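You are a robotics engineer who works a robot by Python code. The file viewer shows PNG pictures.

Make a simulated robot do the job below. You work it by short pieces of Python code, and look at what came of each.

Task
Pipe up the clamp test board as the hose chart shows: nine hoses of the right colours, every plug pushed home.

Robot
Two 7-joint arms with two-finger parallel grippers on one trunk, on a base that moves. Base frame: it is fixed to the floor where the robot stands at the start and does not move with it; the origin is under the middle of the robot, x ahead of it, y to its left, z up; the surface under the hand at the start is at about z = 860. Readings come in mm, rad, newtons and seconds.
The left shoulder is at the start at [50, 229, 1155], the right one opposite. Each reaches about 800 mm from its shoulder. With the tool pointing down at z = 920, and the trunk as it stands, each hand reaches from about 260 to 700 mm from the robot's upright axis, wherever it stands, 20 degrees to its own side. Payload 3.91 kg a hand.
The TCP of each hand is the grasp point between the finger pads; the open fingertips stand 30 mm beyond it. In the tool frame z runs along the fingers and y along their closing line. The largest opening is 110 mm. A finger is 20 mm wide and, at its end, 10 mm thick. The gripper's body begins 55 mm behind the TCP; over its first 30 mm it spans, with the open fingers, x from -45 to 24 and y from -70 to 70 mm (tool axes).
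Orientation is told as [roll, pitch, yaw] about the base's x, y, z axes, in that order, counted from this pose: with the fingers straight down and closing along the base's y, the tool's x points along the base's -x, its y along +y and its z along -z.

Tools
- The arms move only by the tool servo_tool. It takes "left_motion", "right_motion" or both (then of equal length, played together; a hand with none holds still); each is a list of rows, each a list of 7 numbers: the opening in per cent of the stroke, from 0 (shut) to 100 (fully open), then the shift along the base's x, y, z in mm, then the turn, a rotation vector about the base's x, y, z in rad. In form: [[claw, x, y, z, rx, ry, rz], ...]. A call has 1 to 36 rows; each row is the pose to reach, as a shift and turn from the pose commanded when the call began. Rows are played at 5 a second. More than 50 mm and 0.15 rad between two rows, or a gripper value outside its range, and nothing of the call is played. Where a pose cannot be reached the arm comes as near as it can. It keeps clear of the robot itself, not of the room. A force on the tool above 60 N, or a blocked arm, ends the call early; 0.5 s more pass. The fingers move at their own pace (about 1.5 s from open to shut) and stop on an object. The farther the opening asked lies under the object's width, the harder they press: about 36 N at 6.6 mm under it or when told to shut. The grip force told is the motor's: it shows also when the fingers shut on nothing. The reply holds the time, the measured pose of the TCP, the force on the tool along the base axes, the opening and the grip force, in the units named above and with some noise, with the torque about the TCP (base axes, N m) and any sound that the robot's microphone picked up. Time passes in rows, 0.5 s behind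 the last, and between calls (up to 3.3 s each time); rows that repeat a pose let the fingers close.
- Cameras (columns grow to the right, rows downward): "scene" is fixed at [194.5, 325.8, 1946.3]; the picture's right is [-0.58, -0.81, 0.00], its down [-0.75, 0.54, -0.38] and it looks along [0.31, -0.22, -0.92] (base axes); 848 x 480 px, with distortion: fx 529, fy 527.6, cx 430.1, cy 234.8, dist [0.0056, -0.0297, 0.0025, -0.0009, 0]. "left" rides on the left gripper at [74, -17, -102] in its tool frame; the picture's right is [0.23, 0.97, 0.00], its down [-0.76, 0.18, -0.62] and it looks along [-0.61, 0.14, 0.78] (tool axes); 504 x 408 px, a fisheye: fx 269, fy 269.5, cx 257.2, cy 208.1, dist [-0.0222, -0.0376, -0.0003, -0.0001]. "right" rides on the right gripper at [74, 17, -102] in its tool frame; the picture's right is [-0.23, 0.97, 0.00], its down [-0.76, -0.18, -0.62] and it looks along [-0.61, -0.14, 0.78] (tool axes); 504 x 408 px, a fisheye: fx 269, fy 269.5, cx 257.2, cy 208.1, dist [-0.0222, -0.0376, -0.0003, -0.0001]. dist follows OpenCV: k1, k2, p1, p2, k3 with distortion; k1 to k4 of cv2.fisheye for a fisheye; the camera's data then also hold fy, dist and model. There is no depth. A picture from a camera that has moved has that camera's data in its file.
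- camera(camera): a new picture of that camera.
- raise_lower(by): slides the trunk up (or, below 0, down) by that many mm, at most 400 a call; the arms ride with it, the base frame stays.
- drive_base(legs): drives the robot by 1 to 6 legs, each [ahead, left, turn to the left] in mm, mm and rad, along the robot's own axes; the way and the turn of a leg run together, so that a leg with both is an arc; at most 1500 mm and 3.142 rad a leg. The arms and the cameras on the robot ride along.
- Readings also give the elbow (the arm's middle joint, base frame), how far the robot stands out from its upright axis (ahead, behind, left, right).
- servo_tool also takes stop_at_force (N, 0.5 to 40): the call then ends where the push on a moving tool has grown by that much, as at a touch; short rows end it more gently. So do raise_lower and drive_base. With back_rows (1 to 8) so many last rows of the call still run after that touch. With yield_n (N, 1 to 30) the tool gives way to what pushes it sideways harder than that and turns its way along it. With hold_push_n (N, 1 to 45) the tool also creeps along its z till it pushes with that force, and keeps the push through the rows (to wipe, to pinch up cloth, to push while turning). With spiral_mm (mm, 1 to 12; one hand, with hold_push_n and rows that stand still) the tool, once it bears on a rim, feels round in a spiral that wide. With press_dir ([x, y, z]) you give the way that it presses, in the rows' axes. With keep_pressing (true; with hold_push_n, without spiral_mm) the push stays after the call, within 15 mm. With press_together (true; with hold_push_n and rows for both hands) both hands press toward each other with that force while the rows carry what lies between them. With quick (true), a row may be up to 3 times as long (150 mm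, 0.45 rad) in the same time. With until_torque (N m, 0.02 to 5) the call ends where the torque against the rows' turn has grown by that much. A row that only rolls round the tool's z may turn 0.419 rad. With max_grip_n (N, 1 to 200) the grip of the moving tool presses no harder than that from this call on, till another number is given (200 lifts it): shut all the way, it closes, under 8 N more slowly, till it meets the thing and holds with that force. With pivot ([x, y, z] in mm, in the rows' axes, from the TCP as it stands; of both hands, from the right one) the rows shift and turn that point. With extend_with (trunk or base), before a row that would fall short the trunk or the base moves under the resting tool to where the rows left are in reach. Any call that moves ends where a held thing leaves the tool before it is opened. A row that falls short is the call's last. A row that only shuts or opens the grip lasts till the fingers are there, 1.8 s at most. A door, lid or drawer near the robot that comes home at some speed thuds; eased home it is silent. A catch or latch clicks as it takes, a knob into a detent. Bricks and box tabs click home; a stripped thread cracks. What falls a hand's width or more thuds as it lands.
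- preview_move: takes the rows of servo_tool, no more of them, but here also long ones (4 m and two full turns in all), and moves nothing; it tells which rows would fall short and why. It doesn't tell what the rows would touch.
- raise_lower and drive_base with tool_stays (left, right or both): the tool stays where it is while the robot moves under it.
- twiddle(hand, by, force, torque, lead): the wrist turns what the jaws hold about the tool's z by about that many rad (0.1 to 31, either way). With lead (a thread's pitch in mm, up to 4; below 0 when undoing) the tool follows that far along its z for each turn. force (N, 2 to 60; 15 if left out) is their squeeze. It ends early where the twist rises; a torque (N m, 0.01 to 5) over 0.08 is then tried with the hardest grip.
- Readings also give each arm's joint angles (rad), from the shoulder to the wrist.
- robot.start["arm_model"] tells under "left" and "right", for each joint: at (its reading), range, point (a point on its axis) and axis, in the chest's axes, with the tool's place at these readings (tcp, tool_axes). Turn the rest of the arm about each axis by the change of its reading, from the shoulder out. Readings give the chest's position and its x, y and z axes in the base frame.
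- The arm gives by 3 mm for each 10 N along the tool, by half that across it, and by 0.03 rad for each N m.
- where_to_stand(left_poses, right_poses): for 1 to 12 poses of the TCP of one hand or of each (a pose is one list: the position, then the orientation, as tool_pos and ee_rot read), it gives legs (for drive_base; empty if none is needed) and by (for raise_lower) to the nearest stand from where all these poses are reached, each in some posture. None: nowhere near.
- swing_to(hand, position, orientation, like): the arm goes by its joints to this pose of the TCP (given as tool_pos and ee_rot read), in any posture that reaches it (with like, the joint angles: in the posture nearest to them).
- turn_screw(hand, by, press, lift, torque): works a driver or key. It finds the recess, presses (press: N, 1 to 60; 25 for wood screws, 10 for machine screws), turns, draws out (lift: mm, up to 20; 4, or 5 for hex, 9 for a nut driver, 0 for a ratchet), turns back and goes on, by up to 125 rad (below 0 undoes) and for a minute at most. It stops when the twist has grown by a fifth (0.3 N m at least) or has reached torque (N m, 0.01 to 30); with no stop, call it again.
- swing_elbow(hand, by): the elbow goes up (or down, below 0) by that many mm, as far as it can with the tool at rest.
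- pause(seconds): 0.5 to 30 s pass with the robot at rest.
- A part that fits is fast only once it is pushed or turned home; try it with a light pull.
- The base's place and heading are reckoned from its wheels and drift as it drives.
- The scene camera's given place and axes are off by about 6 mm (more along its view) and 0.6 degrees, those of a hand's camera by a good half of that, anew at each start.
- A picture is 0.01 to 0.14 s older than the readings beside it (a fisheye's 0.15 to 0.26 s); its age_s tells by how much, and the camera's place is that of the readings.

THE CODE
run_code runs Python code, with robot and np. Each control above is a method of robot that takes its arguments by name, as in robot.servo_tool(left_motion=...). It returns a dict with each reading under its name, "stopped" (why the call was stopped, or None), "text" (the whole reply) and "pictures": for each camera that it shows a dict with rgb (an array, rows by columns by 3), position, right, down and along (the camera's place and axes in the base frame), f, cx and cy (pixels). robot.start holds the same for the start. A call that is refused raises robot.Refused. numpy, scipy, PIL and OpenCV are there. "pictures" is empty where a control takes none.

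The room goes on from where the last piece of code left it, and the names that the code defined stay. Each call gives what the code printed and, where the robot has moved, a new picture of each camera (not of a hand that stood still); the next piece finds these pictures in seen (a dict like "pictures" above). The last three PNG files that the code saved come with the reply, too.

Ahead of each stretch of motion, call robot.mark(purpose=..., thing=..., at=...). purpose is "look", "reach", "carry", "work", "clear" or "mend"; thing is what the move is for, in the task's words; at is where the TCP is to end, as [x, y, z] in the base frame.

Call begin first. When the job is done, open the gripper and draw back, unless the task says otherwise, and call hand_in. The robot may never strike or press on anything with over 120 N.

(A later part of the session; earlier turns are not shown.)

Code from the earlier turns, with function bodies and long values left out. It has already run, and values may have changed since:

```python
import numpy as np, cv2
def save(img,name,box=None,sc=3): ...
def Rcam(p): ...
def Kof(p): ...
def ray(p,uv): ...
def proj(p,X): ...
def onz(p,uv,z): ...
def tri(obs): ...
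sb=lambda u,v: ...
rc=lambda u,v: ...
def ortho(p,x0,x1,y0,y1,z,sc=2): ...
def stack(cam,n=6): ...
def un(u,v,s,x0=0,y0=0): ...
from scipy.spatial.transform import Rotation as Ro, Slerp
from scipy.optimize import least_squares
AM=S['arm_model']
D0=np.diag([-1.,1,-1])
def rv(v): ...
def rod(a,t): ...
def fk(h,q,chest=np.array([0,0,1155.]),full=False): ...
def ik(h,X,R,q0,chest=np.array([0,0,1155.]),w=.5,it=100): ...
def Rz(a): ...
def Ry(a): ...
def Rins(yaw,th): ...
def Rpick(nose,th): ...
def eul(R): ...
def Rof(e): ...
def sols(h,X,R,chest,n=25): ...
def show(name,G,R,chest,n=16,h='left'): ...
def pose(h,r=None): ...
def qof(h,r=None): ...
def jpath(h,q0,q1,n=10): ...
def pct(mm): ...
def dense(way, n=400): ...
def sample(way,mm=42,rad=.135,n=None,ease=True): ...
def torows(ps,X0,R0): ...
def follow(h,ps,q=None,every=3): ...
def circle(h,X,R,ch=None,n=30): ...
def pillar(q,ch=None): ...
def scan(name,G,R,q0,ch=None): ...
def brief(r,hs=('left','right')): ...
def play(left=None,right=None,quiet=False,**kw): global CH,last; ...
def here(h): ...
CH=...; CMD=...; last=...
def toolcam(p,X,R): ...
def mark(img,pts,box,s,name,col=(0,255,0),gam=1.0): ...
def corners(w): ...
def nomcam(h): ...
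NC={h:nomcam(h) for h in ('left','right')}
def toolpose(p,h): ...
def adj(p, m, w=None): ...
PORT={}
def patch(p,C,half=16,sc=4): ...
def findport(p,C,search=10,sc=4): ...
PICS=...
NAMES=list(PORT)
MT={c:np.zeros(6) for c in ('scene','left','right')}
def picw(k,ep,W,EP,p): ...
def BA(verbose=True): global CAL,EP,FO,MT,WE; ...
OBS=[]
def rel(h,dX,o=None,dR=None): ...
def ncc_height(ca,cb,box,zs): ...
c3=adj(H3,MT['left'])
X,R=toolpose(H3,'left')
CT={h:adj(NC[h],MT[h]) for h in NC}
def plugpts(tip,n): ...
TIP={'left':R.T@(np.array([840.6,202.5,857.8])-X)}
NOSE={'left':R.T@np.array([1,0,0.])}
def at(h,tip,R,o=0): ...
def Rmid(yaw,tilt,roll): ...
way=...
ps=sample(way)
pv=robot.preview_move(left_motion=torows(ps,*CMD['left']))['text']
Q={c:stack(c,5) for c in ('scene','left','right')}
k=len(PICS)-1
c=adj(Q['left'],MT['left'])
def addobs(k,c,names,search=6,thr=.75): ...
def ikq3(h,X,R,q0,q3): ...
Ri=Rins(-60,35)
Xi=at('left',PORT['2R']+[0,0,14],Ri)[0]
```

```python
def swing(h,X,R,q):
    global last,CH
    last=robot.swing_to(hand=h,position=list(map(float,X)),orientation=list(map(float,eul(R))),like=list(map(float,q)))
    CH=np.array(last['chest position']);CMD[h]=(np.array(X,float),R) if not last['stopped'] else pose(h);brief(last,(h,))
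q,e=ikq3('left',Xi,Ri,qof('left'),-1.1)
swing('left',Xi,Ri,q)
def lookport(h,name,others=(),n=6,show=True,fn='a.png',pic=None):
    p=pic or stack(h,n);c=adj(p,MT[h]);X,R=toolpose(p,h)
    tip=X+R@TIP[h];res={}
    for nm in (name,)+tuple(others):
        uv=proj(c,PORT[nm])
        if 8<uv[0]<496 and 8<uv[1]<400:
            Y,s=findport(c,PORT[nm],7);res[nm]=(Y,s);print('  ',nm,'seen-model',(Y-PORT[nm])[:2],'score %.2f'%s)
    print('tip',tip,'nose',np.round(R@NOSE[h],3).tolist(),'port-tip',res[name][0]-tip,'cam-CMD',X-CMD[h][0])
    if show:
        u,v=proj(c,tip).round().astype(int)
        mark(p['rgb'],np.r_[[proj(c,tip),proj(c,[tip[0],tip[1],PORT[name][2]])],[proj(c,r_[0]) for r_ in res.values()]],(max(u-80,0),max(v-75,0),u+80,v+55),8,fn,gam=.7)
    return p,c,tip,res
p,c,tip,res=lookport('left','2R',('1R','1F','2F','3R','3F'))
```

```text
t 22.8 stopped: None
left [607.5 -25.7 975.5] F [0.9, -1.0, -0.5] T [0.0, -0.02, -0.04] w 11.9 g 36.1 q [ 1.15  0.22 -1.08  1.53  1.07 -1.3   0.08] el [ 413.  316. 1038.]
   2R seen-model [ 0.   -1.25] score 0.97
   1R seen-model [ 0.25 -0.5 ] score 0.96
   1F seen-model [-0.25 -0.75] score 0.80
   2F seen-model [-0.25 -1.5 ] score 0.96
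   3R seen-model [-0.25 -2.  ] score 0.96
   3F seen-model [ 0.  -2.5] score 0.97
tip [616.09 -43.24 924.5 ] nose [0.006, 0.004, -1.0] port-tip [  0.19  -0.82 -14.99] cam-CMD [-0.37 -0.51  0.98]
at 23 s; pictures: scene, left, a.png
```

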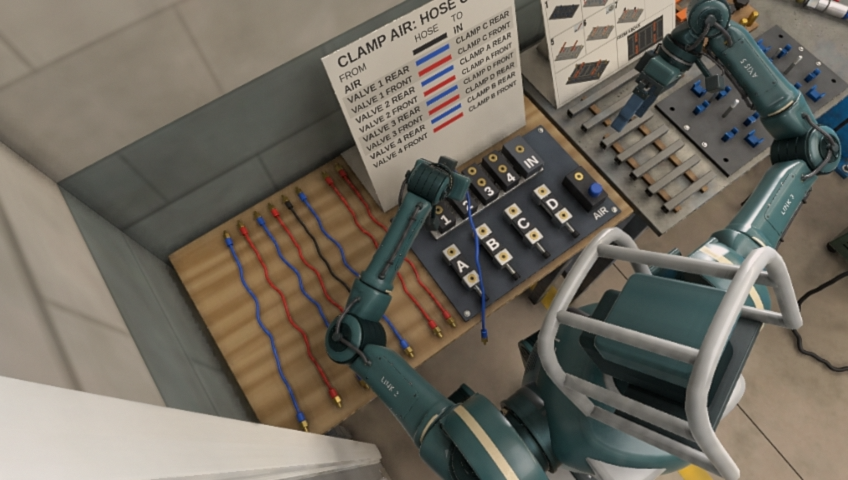

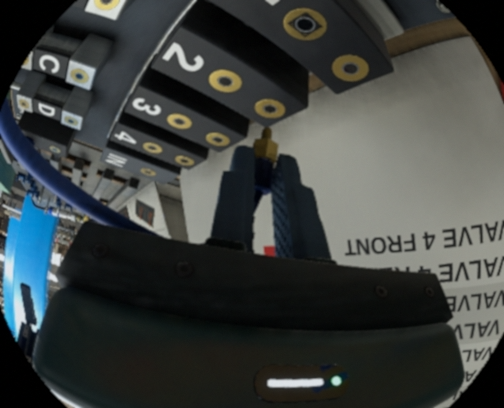

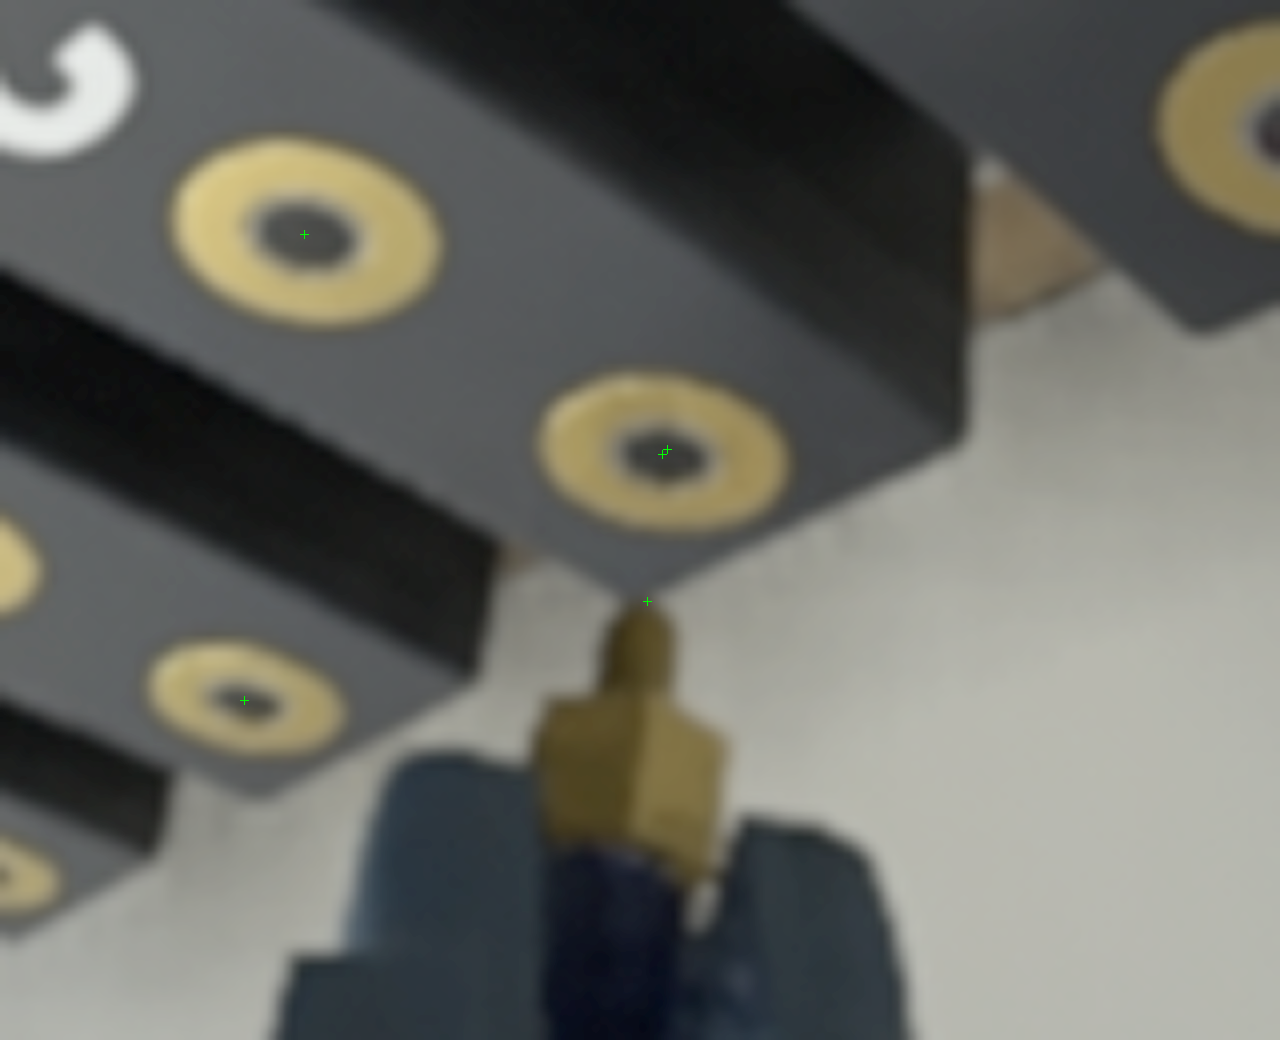

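```python
PICS.append(('left',p,2));k=len(PICS)-1
print(addobs(k,c,['1R','2R','2F','3R','3F','4R','4F','CR','DR'],6,.85));BA()
CT={h:adj(NC[h],MT[h]) for h in NC}
# nipple's end point in the tool frame, from the picture on the table (same camera model)
tipuv=proj(c3,[840.6,202.5,857.8])-np.array([0.4,0])
def tip_from_pix(h,uv,th,hgt=6.5):
    # the plug's axis lies hgt above the fingers' low corner, square to 'up' at the grip
    up=np.array([np.cos(np.radians(th)),0,-np.sin(np.radians(th))]);d=ray(CT[h],uv);o=CT[h]['position']
    t=(np.array([-10,0,30.])@up+hgt-o@up)/(d@up);return o+t*d
TIP['left']=tip_from_pix('left',tipuv,35);print(TIP)
def tipworld(h,c):
    R=Rcam(c)@Rcam(CT[h]).T;X=c['position']-R@CT[h]['position'];return X+R@TIP[h],R
tip,R=tipworld('left',CAL[k]);Y,s=findport(CAL[k],PORT['2R'],4,8);print(tip,Y-tip,PORT['2R']-tip,np.round(R@NOSE['left'],3).tolist())
```

```text
[('1R', 0.96, [0.25, -0.5]), ('2R', 0.97, [0.0, -1.25]), ('2F', 0.96, [-0.25, -1.5]), ('3R', 0.96, [-0.25, -2.0]), ('3F', 0.97, [0.0, -2.5]), ('4R', 0.92, [-0.25, -2.75]), ('4F', 0.94, [-0.25, -3.25]), ('CR', 0.92, [-1.75, -2.75]), ('DR', 0.91, [-1.5, -3.75])]
rms 0.42 FO [-0.65  0.81 -0.24] EP [-0.44 -1.19  0.93 -1.88 -0.75 -0.02]
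scene [ 2.67 -3.6  -4.46  0.98  6.32 -6.46] sd [3.59 3.78 2.65 3.28 3.1  2.12]
left [-3.   -0.17  3.53 -6.52  0.65 -1.38] sd [0.33 0.54 0.8  2.49 1.96 1.59]
right [-3.1  -1.73 -0.92 -4.53 -0.31  3.95] sd [0.48 0.59 0.83 2.39 2.47 1.94]
{'1R': [616.0, 17.0, 910.1], '1F': [581.0, 16.9, 910.1], '2R': [615.8, -42.8, 910.1], '2F': [581.0, -42.7, 910.1], '3R': [615.8, -102.4, 910.1], '3F': [580.9, -102.4, 910.1], '4R': [615.8, -162.0, 910.1], '4F': [580.9, -162.0, 910.1], 'AR': [489.5, 46.9, 894.4], 'AF': [416.9, 47.0, 894.4], 'BR': [489.6, -37.6, 894.4], 'BF': [417.0, -37.5, 894.4], 'CR': [489.6, -122.2, 894.4], 'CF': [417.0, -122.0, 894.4], 'DR': [489.5, -206.7, 894.4], 'DF': [417.0, -206.6, 894.4], 'IN': [598.8, -226.7, 910.0], 'AIR': [469.7, -296.3, 899.7]} sd [0.72 0.67] [0.83 0.83 1.11 1.16]
{'left': array([14.04, -0.23, 53.  ])}
[616.31 -43.27 923.9 ] [ -0.55   0.52 -13.77] [ -0.55   0.52 -13.77] [0.007, 0.005, -1.0]
at 23 s; pictures: none, as the robot has not moved
```

```python
robot.mark(purpose='work',thing='blue hose, plug into valve 2 rear',at=list(map(float,CMD['left'][0]+[-.5,.5,-24])))
z0=CMD['left'][0][2]
play([rel('left',[-.55,.5,-k]) for k in (5,10,13,16,19,22,25,28,31)],stop_at_force=12)
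print('went',z0-CMD['left'][0][2])
p=stack('left',4);save(p['rgb'],'a.png',(190,70,350,200),8)
```

```text
t 25.4 stopped: stopped in row 9 (left hand): the force on the tool changed by as much as was asked; the commanded pose now lies on the row's line, as far along as the tool got
left [605.8 -25.5 952.8] F [-0.5, -0.2, -0.4] T [-0.02, -0.05, -0.03] w 11.9 g 36.1 q [ 1.11  0.23 -1.09  1.53  1.04 -1.26  0.06] el [ 408.  323. 1026.]
  >> left joints allow a turn about the tool's z of: [3.142, -3.491]
  >> stopped in row 9 (left hand): the force on the tool changed by as much as was asked; the commanded pose now lies on the row's line, as far along as the tool got
went 22.291802810391346
at 25 s; pictures: scene, left, a.png
```

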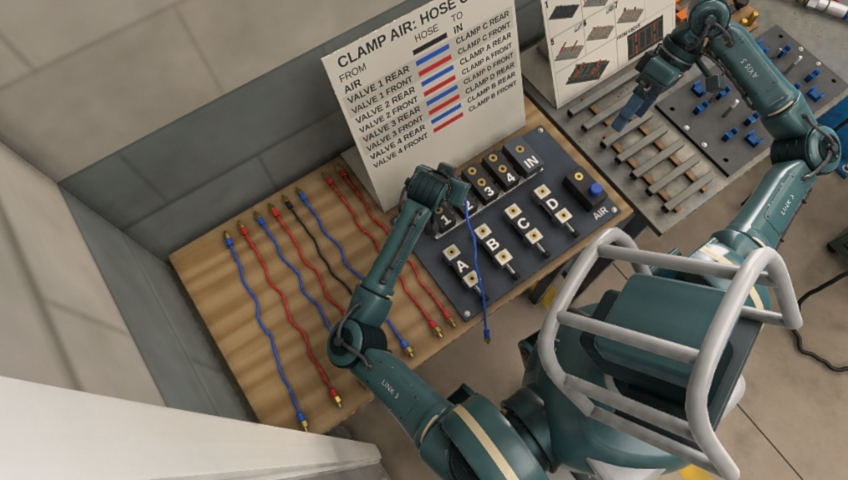

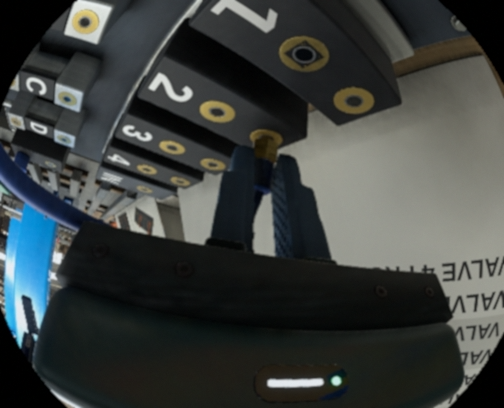

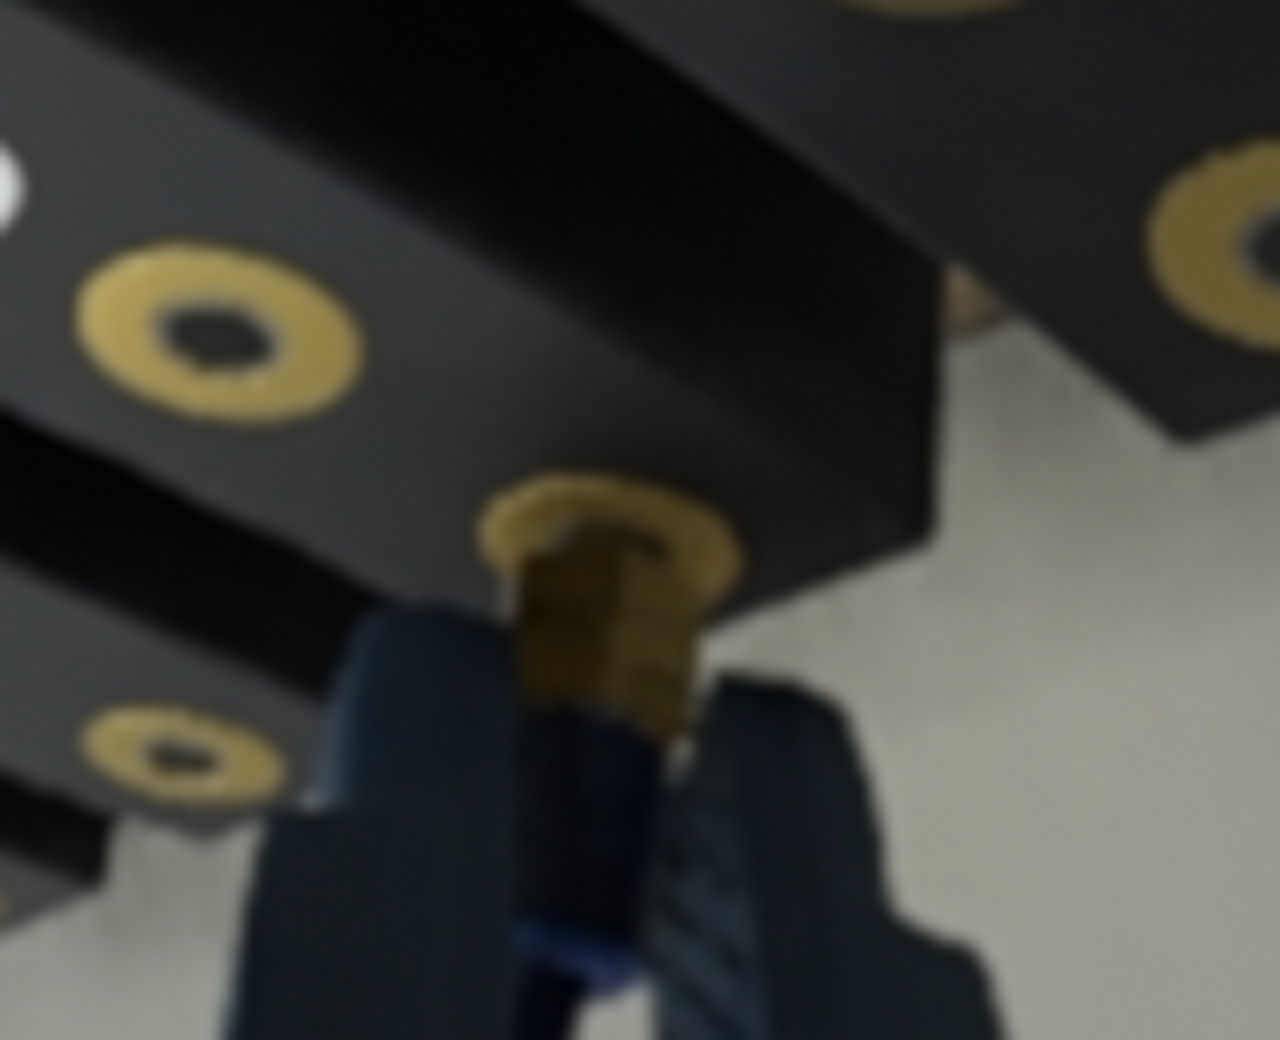

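```python
z1=CMD['left'][0][2]
play([rel('left',[0,0,-k]) for k in (3,6,8,10,12,14)],stop_at_force=28)
print('went',z0-CMD['left'][0][2])
p=stack('left',4);save(p['rgb'],'a.png',(190,70,350,200),8)
```

```text
t 26.9 stopped: None
left [607.3 -25.3 948.4] F [-0.3, 2.5, 15.0] T [-0.1, -0.08, 0.02] w 11.9 g 35.8 q [ 1.1   0.23 -1.1   1.52  1.03 -1.25  0.06] el [ 406.  320. 1025.]
  >> left joints allow a turn about the tool's z of: [3.142, -3.491]
  >> heard: snap
went 36.291802810391346
at 27 s; pictures: scene, left, a.png
```

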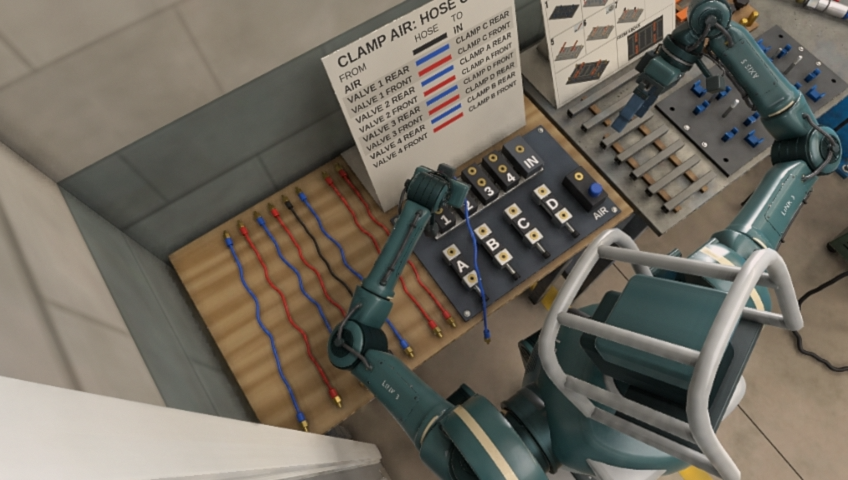

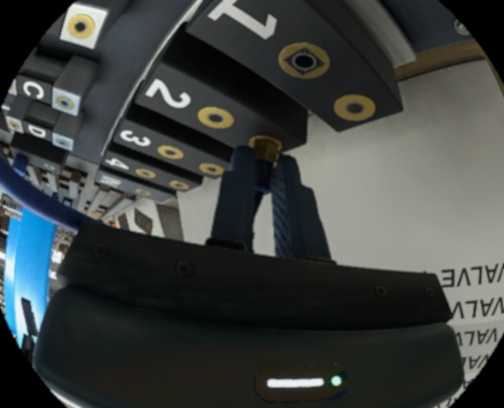

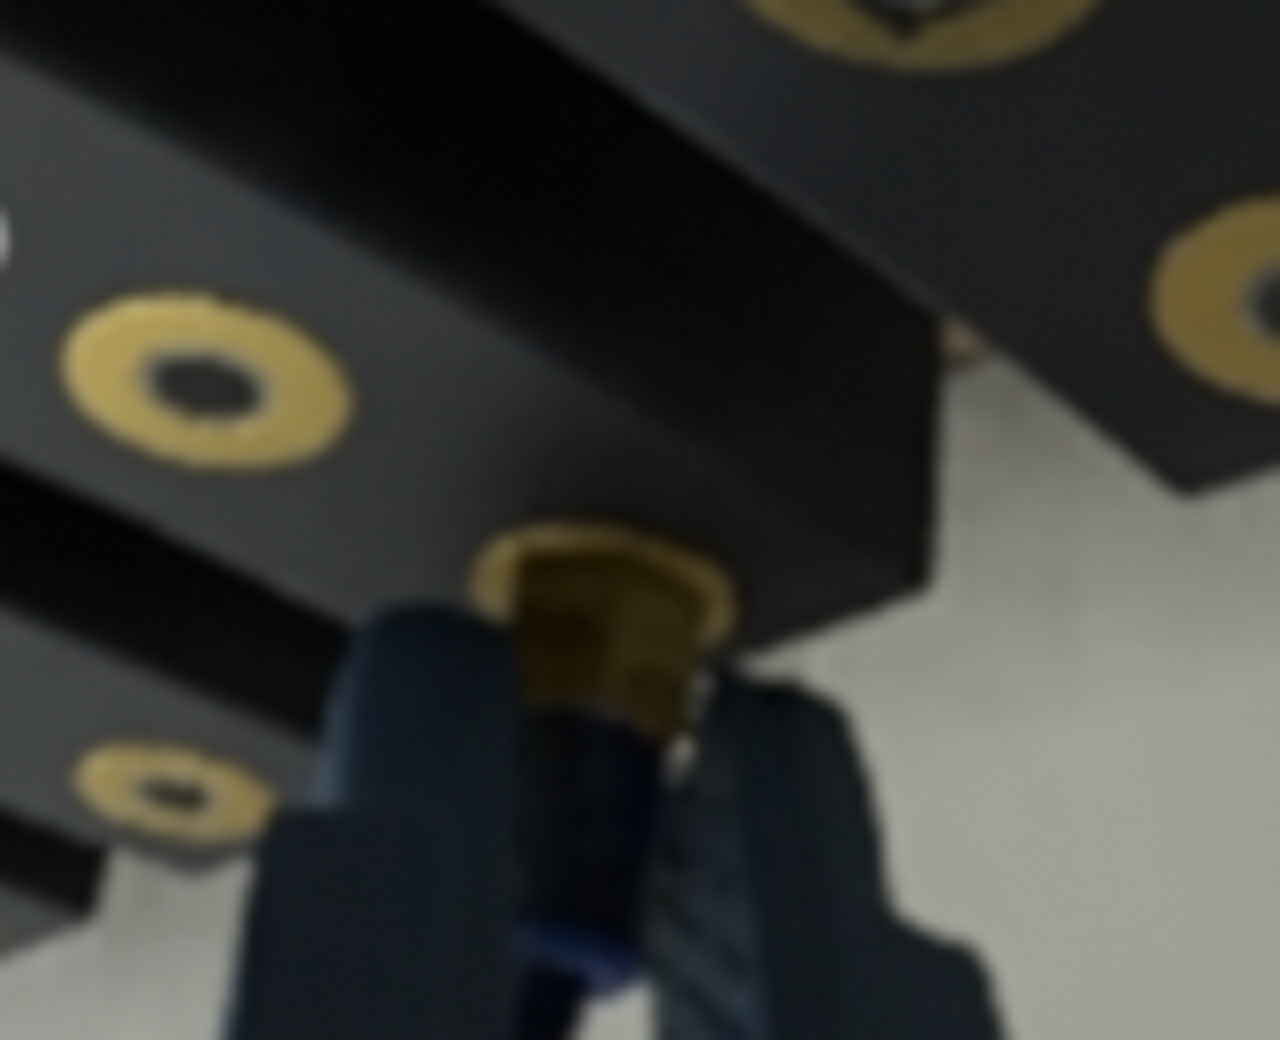

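```python
play([rel('left',[0,0,k]) for k in (4,7,8,8,8)])
p=stack('left',4);save(p['rgb'],'a.png',(190,70,350,200),8)
Q={c:stack(c,5) for c in ('scene','right')}
save(Q['right']['rgb'],'b.png',(220,0,504,200),5)
```

```text
t 28.0 stopped: None
left [607.7 -25.6 948.6] F [-0.1, -0.4, 3.3] T [-0.08, -0.07, 0.01] w 11.9 g 36.2 q [ 1.1   0.23 -1.1   1.52  1.04 -1.26  0.06] el [ 406.  321. 1026.]
  >> left joints allow a turn about the tool's z of: [3.142, -3.491]
at 28 s; pictures: scene, a.png, b.png
```

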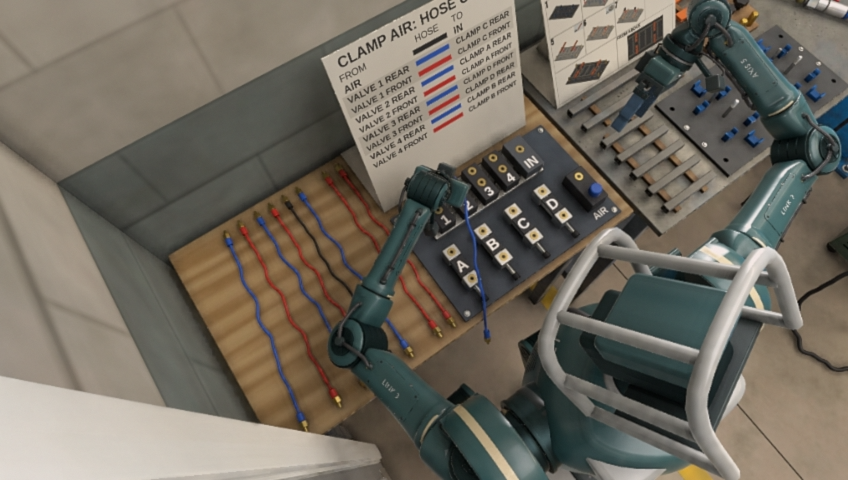

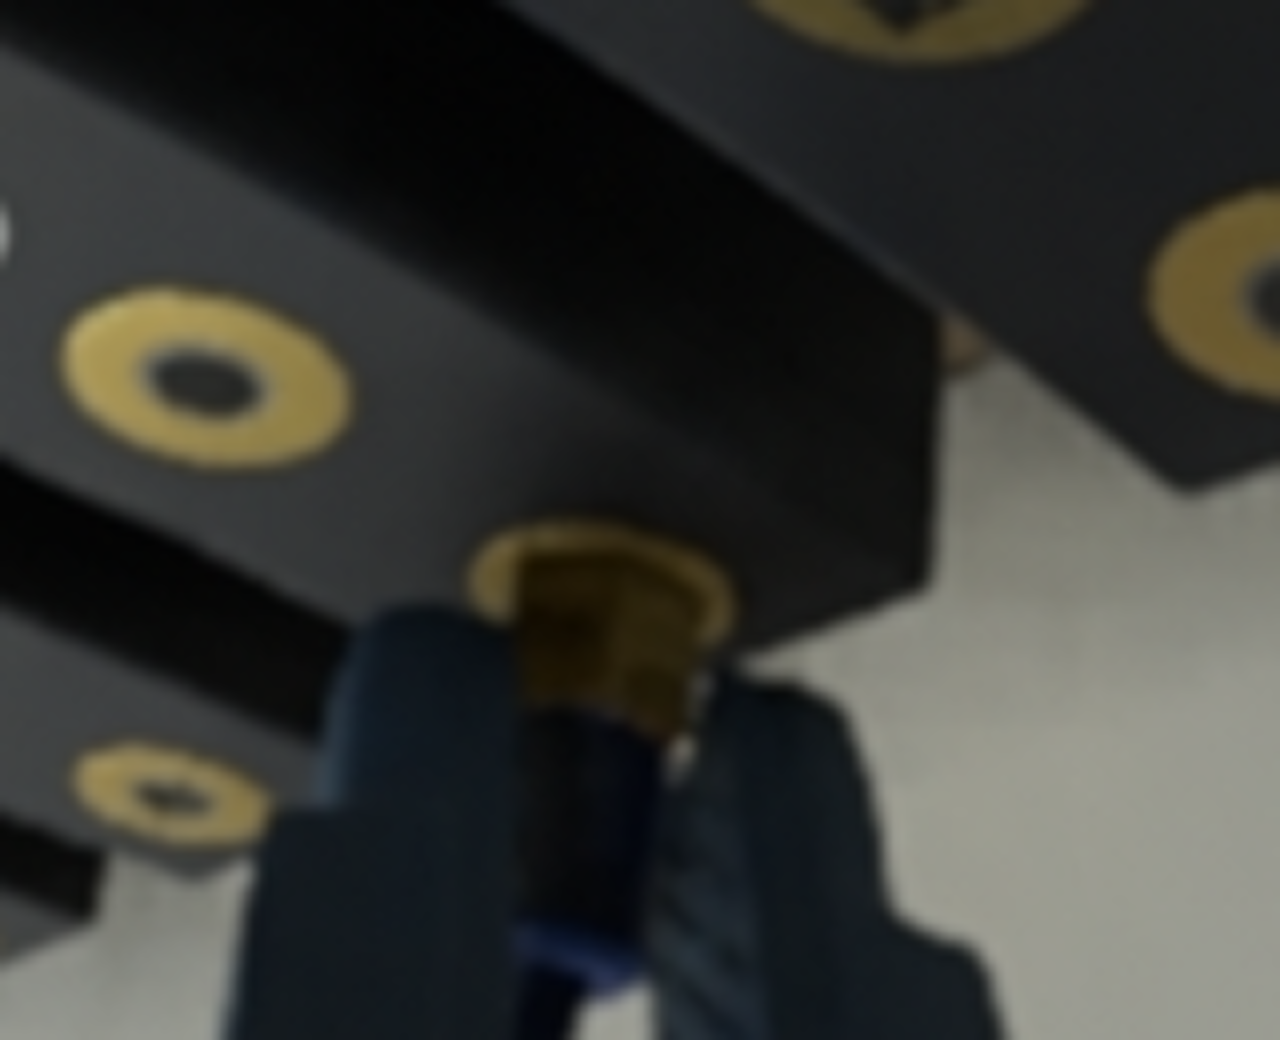

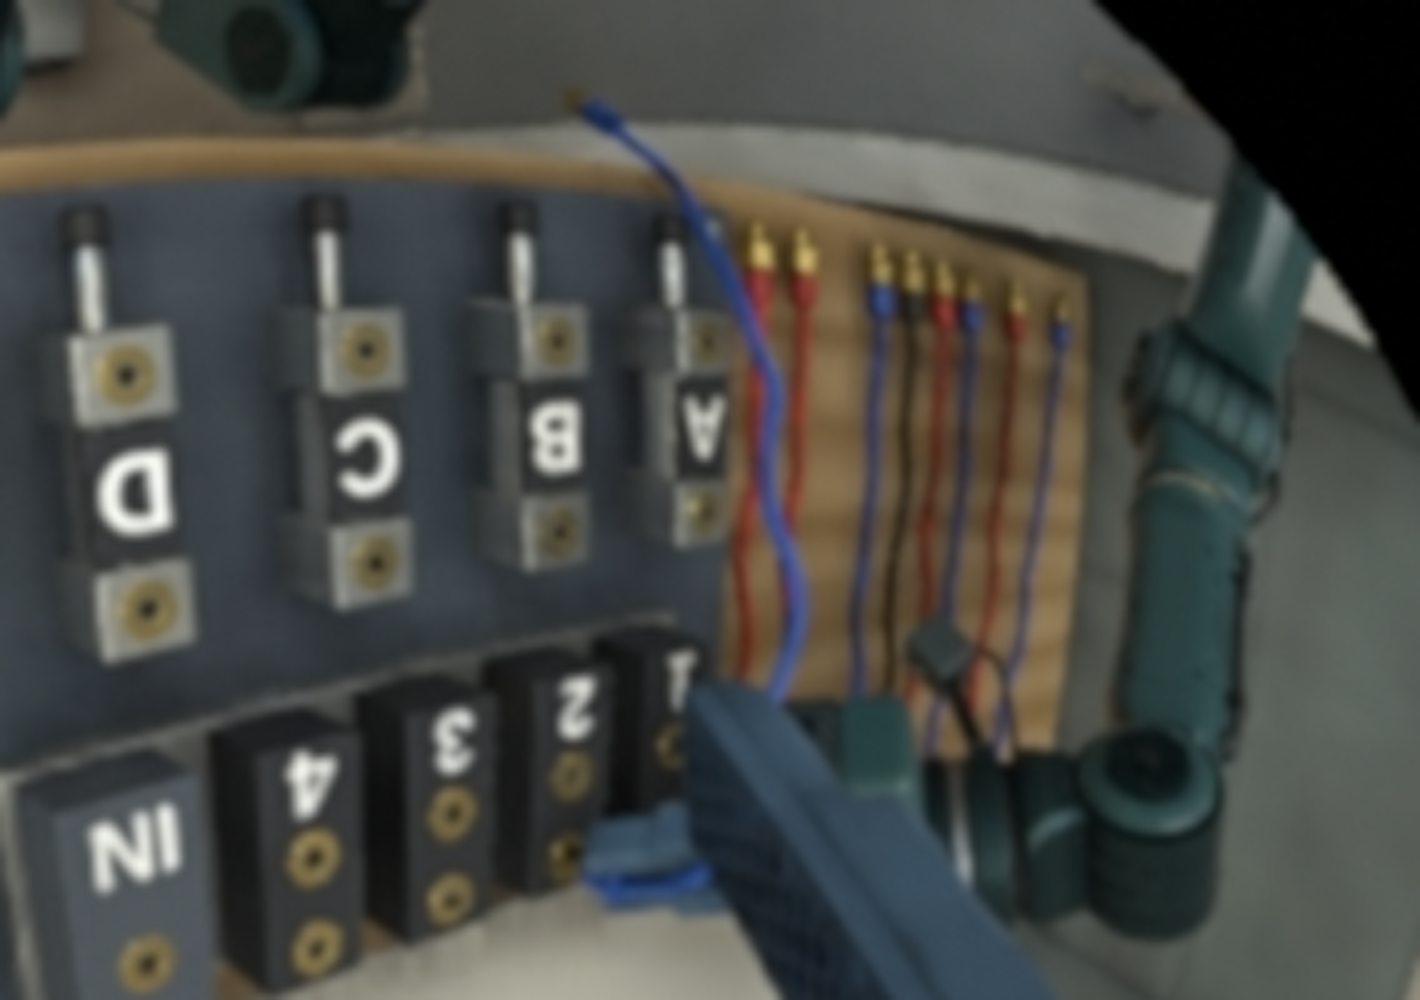

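```python
play([rel('left',[0,0,k]) for k in (4,7,7,7)])
for uv in [(85,222),(437,274),(57,277),(452,322)]:
    d=ray(CT['left'],uv);o=CT['left']['position'];print(o+d*(24-o[0])/d[0])
```

```text
t 29.1 stopped: None
left [606.8 -25.8 949.6] F [-1.4, -0.7, -10.3] T [0.13, 0.07, -0.02] w 11.9 g 35.8 q [ 1.11  0.22 -1.1   1.51  1.05 -1.27  0.06] el [ 408.  318. 1025.]
  >> left joints allow a turn about the tool's z of: [3.142, -3.491]
[ 24.   -53.12 -57.  ]
[ 24.    53.48 -56.82]
[ 24.   -52.72 -74.86]
[ 24.    51.27 -76.39]
at 29 s; pictures: scene
```

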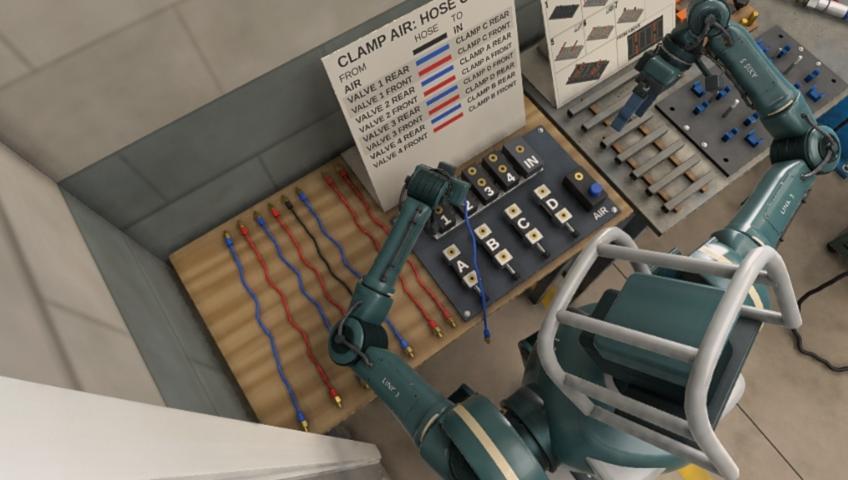

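```python
X,R,_=here('left');X=X+[0,0,-5]
Xe=np.array([590,80,1040.]);Re=Rmid(-52,37,-15)
robot.mark(purpose='clear',thing='blue hose at valve 2 rear',at=list(map(float,Xe)))
ps=[(X,R,24),(X,R,24)]+sample([(X,R,24),(X-R[:,2]*55,R,24),(Xe,Re,24)],mm=32)
play(ps)
Q={c:stack(c,5) for c in ('scene','right')}
save(Q['right']['rgb'],'b.png',(220,0,504,200),5);save(Q['scene']['rgb'],'a.png',(400,160,560,360),6)
```

```text
t 31.1 stopped: None
left [ 589.   80. 1040.] F [0.8, -1.0, 0.6] T [0.01, -0.01, 0.01] w 24.1 g 0.0 q [ 1.19  0.52 -0.95  1.82  1.18 -1.42 -0.05] el [ 390.  408. 1059.]
  >> left joints allow a turn about the tool's z of: [2.967, -3.491]
at 31 s; pictures: scene, left, b.png, a.png
```

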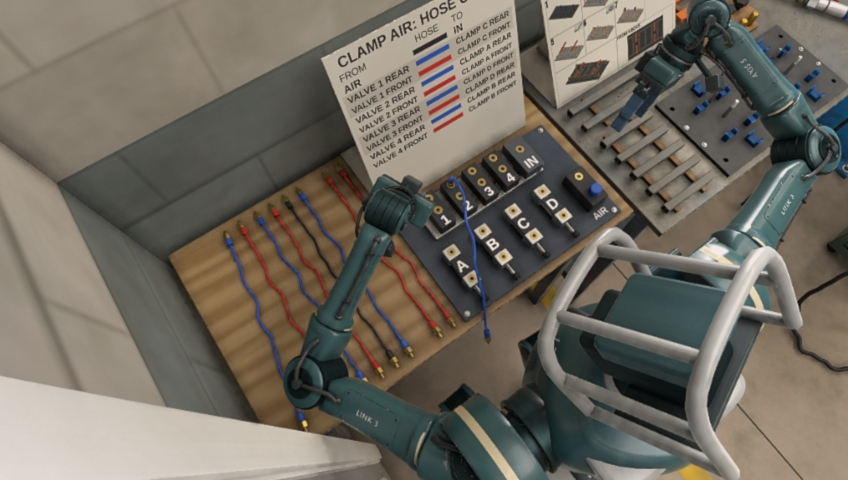

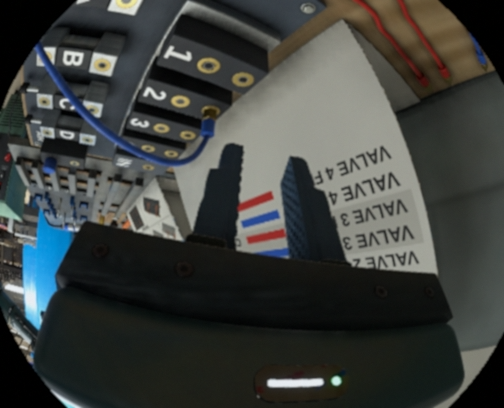

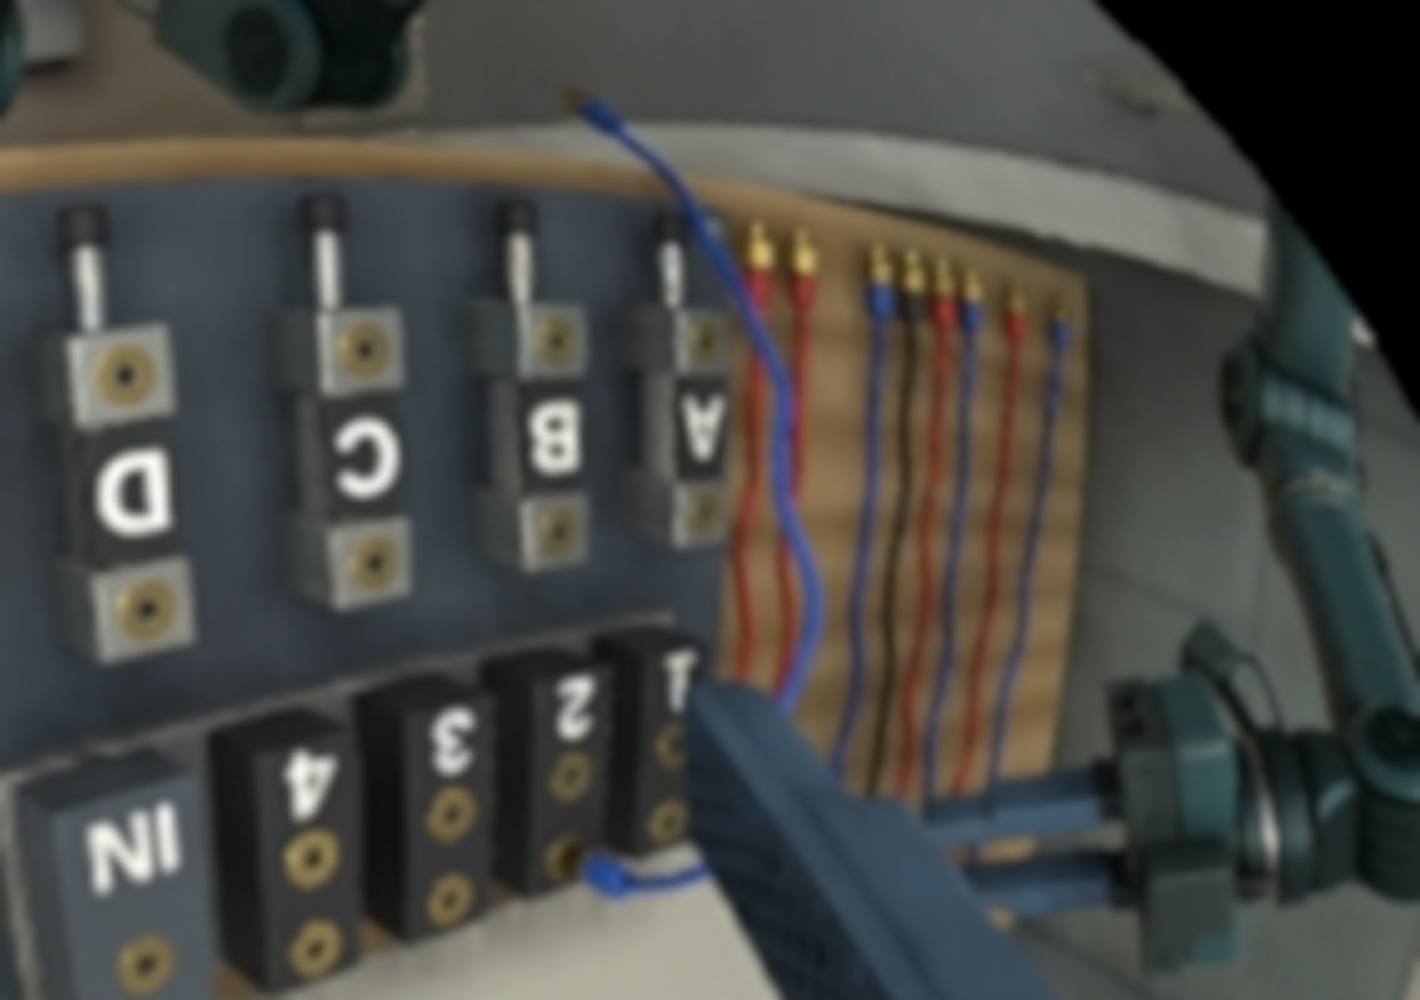

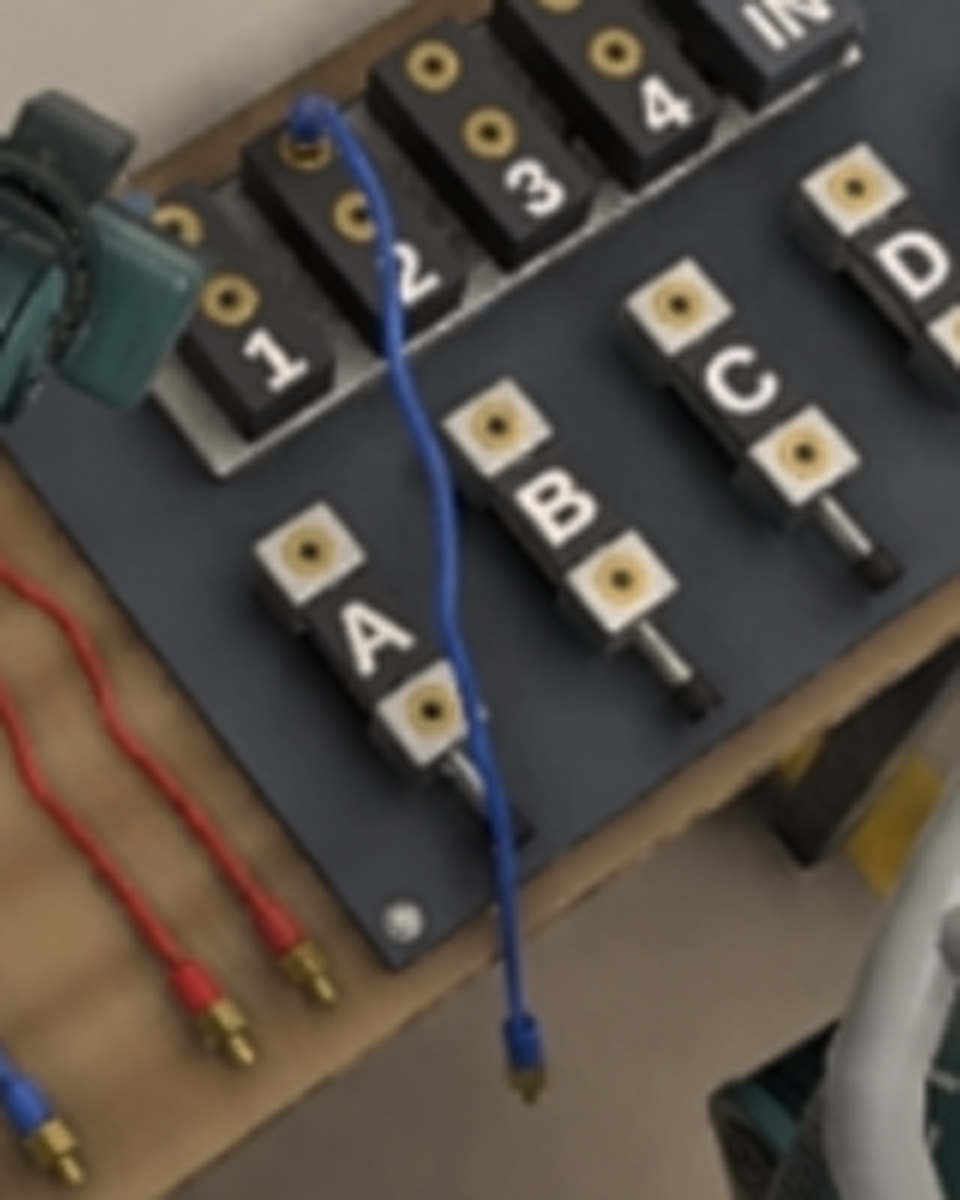

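```python
cs=adj(Q['scene'],MT['scene'])
def calpic(p,h,names=None,search=7,thr=.8,verbose=False):
    # camera of a hand picture, its place refined on the ports that it sees
    c=adj(p,MT[h]);ob=[]
    for n in (names or NAMES):
        uv=proj(c,PORT[n])
        if not(5<uv[0]<499 and 5<uv[1]<403) or np.hypot(uv[0]-257,uv[1]-208)>270: continue
        X,s=findport(c,PORT[n],search)
        if s>thr and np.linalg.norm(X-PORT[n])<search-.1: ob.append((n,proj(c,X)))
    if not ob: return c,[]
    Xs=np.array([PORT[n] for n,_ in ob]);uv=np.array([u for _,u in ob])
    s=least_squares(lambda w:np.r_[((np.atleast_2d(proj(adj(p,MT[h],w),Xs))-uv)/.4).ravel(),w/([1.2]*3+[.003]*3)],np.zeros(6),loss='soft_l1',x_scale=[1,1,1,.002,.002,.002])
    if verbose: print('cal',[n for n,_ in ob],s.x*[1,1,1,1e3,1e3,1e3],'rms px %.2f'%(.4*np.sqrt(np.mean(s.fun[:-6]**2))))
    return adj(p,MT[h],s.x),[n for n,_ in ob]
cr,_=calpic(Q['right'],'right',verbose=True)
A=[un(*a,6,400,160) for a in [(529,1102),(526,1064),(521,1018),(509,900)]]
B=[un(*a,5,220,0) for a in [(562,91),(587,107),(620,126),(682,186)]]
for a,b in zip(A,B): print(*tri([(cs,a),(cr,b)]))
```

```text
cal ['2F', '3R', '3F', '4R', '4F', 'BR', 'BF', 'CR', 'CF', 'DR', 'DF', 'IN', 'AIR'] [0.21 0.97 0.02 1.7  0.14 1.12] rms px 0.09
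[299.33  81.   787.43] [0.3, 0.3]
[309.07  77.36 806.23] [0.2, 0.2]
[320.27  73.58 829.35] [0.3, 0.3]
[350.1  61.4 873.5] [0.7, 0.7]
at 31 s; pictures: none, as the robot has not moved
```

```python
def unit(v): v=np.array(v,float);return v/np.linalg.norm(v)
def Rgrip(n,side,th):
    # fingers at th to the nose n, leaning toward 'side'; the camera stands on the other side
    n=unit(n);s=unit(np.array(side,float)-n*(n@side));t=np.radians(th)
    z=n*np.cos(t)+s*np.sin(t);x=n*np.sin(t)-s*np.cos(t);return np.array([x,np.cross(z,x),z]).T
def head(a): return np.array([np.cos(np.radians(a)),np.sin(np.radians(a)),0])
tip=np.array([300.3,80.6,789.5]);n=unit([-21,7.4,-42]);G=tip-n*33
for az,th in ((15,38),(30,38),(40,40)):
    Rg=Rgrip(n,head(az),th);Xg=G-Rg@[-1,0,22];Xh=Xg-Rg[:,2]*60
    ps=sample([here('right'),(np.array([350,-60,1040.]),Rz(az)@rv([.2,0,0])@D0,55),(Xh,Rg,36)])
    print(az,th,Rg[:,2],'cam',Xg+Rg@[74,17,-102]);follow('right',ps+[(Xg,Rg,30)],every=5)
    print(robot.preview_move(right_motion=torows(ps+[(Xg,Rg,30)],*CMD['right']))['text'])
```

```text
15 38 [ 0.18  0.34 -0.92] cam [216.65  36.33 919.21]
0 [ 444. -311. 1149.] [ 1.81  1.37 -1.32  1.75 -0.92  1.86 -2.71] err 0.0 el [ 208. -491. 1179.]
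5 [ 381. -137. 1090.] [ 1.81  1.11 -1.38  2.29 -1.05  1.54 -2.13] err 0.0 el [ 280. -461. 1195.]
10 [321.   3. 971.] [ 1.65  0.53 -1.64  2.51 -1.74  1.28 -1.37] err 0.0 el [ 407. -331. 1174.]
14 [310.  68. 839.] [ 1.31  0.26 -1.97  2.32 -2.44  1.25 -1.13] err 0.0 el [ 422. -252. 1069.]
right hand would fall short: row 11, 12, 13, 14, 15 (row 11: the arm would meet the robot's body; short by 22.0 mm and 0.035 rad; another posture of the arm reaches the last pose; with extend_with the robot looks for a place from which the rows are in reach)
30 38 [ 0.12  0.48 -0.87] cam [225.75   3.25 908.83]
0 [ 444. -311. 1150.] [ 1.81  1.36 -1.32  1.74 -0.91  1.87 -2.73] err 0.0 el [ 209. -491. 1179.]
5 [ 382. -137. 1093.] [ 1.8   1.09 -1.37  2.26 -1.02  1.57 -2.3 ] err 0.0 el [ 285. -458. 1195.]
10 [324.  -3. 970.] [ 1.58  0.64 -1.61  2.51 -1.72  1.22 -1.73] err 0.0 el [ 391. -360. 1156.]
11 [315.  15. 936.] [ 1.5   0.57 -1.72  2.51 -1.98  1.16 -1.61] err 4.4 el [ 400. -343. 1132.]
12 [307.  31. 902.] [ 1.37  0.53 -1.82  2.51 -2.28  1.14 -1.51] err 2.6 el [ 400. -332. 1094.]
14 [311.  65. 837.] [ 1.2   0.43 -1.91  2.34 -2.52  1.09 -1.49] err 0.0 el [ 398. -303. 1043.]
right hand would fall short: row 12, 13, 14, 15 (row 12: joint 4 at its end (1 is at the shoulder); short by 29.0 mm and 0.07 rad; another posture of the arm reaches the last pose; with extend_with the robot looks for a place from which the rows are in reach)
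40 40 [ 0.1   0.57 -0.82] cam [232.29 -15.99 896.79]
0 [ 444. -311. 1150.] [ 1.81  1.36 -1.32  1.74 -0.91  1.87 -2.74] err 0.0 el [ 210. -491. 1179.]
5 [ 382. -137. 1094.] [ 1.79  1.07 -1.36  2.24 -1.    1.59 -2.41] err 0.0 el [ 290. -455. 1195.]
10 [325.  -6. 967.] [ 1.53  0.7  -1.59  2.51 -1.72  1.17 -1.95] err 0.4 el [ 380. -376. 1145.]
11 [316.  10. 933.] [ 1.45  0.67 -1.72  2.51 -1.98  1.06 -1.86] err 6.4 el [ 384. -368. 1122.]
12 [309.  24. 898.] [ 1.31  0.66 -1.82  2.51 -2.32  0.99 -1.75] err 4.8 el [ 377. -366. 1084.]
13 [306.  28. 885.] [ 1.26  0.66 -1.86  2.51 -2.45  0.98 -1.71] err 2.0 el [ 373. -366. 1070.]
14 [312.  63. 836.] [ 1.13  0.53 -1.89  2.35 -2.58  0.96 -1.69] err 0.0 el [ 379. -331. 1031.]
right hand would fall short: row 12, 13, 14 (row 12: joint 4 at its end (1 is at the shoulder); short by 39.0 mm and 0.105 rad; another posture of the arm reaches the last pose; with extend_with the robot looks for a place from which the rows are in reach)
at 31 s; pictures: scene
```

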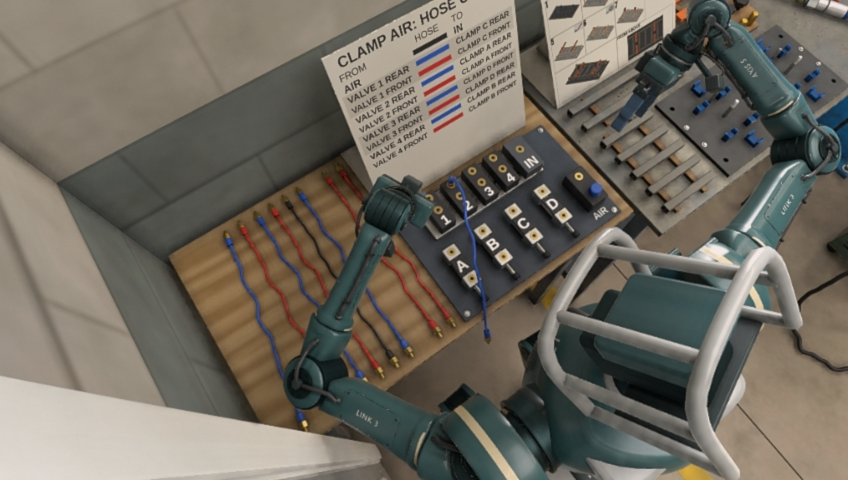

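```python
for az,th in ((0,30),(-15,32),(0,35),(15,30),(30,30)):
    Rg=Rgrip(n,head(az),th);Xg=G-Rg@[-1,0,22];Xh=Xg-Rg[:,2]*45
    ps=sample([here('right'),(np.array([400,-40,1060.]),Rz(az)@rv([.1,0.15,0])@D0,55),(Xh+[15,0,60],Rg,40),(Xh,Rg,36)])
    print(az,th,Rg[:,2],'cam',Xg+Rg@[74,17,-102],len(ps))
    print(robot.preview_move(right_motion=torows(ps+[(Xg,Rg,30)],*CMD['right']))['text'])
```

```text
0 30 [ 0.07  0.17 -0.98] cam [231.86  71.59 938.58] 15
right hand would fall short: row 14, 15, 16 (row 14: the arm would meet the robot's body; short by 22.0 mm and 0.0 rad; another posture of the arm reaches the last pose; with extend_with the robot looks for a place from which the rows are in reach)
-15 32 [ 0.08  0.02 -1.  ] cam [237.08 108.91 937.48] 15
right hand would fall short: row 14, 15, 16 (row 14: the arm would meet the robot's body; short by 4.0 mm and 0.0 rad; another posture of the arm reaches the last pose; with extend_with the robot looks for a place from which the rows are in reach)
0 35 [ 0.15  0.17 -0.97] cam [221.82  72.93 931.01] 15
right hand would fall short: row 13, 14, 15, 16 (row 13: the arm would meet the robot's body; short by 19.0 mm and 0.035 rad; another posture of the arm reaches the last pose; with extend_with the robot looks for a place from which the rows are in reach)
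15 30 [ 0.05  0.31 -0.95] cam [232.08  36.41 932.28] 15
right hand would fall short: row 14, 15, 16 (row 14: the arm would meet the robot's body; short by 12.0 mm and 0.0 rad; another posture of the arm reaches the last pose; with extend_with the robot looks for a place from which the rows are in reach)
30 30 [ 0.    0.42 -0.91] cam [240.38   5.27 922.64] 15
every row is in reach
at 31 s; pictures: scene
```

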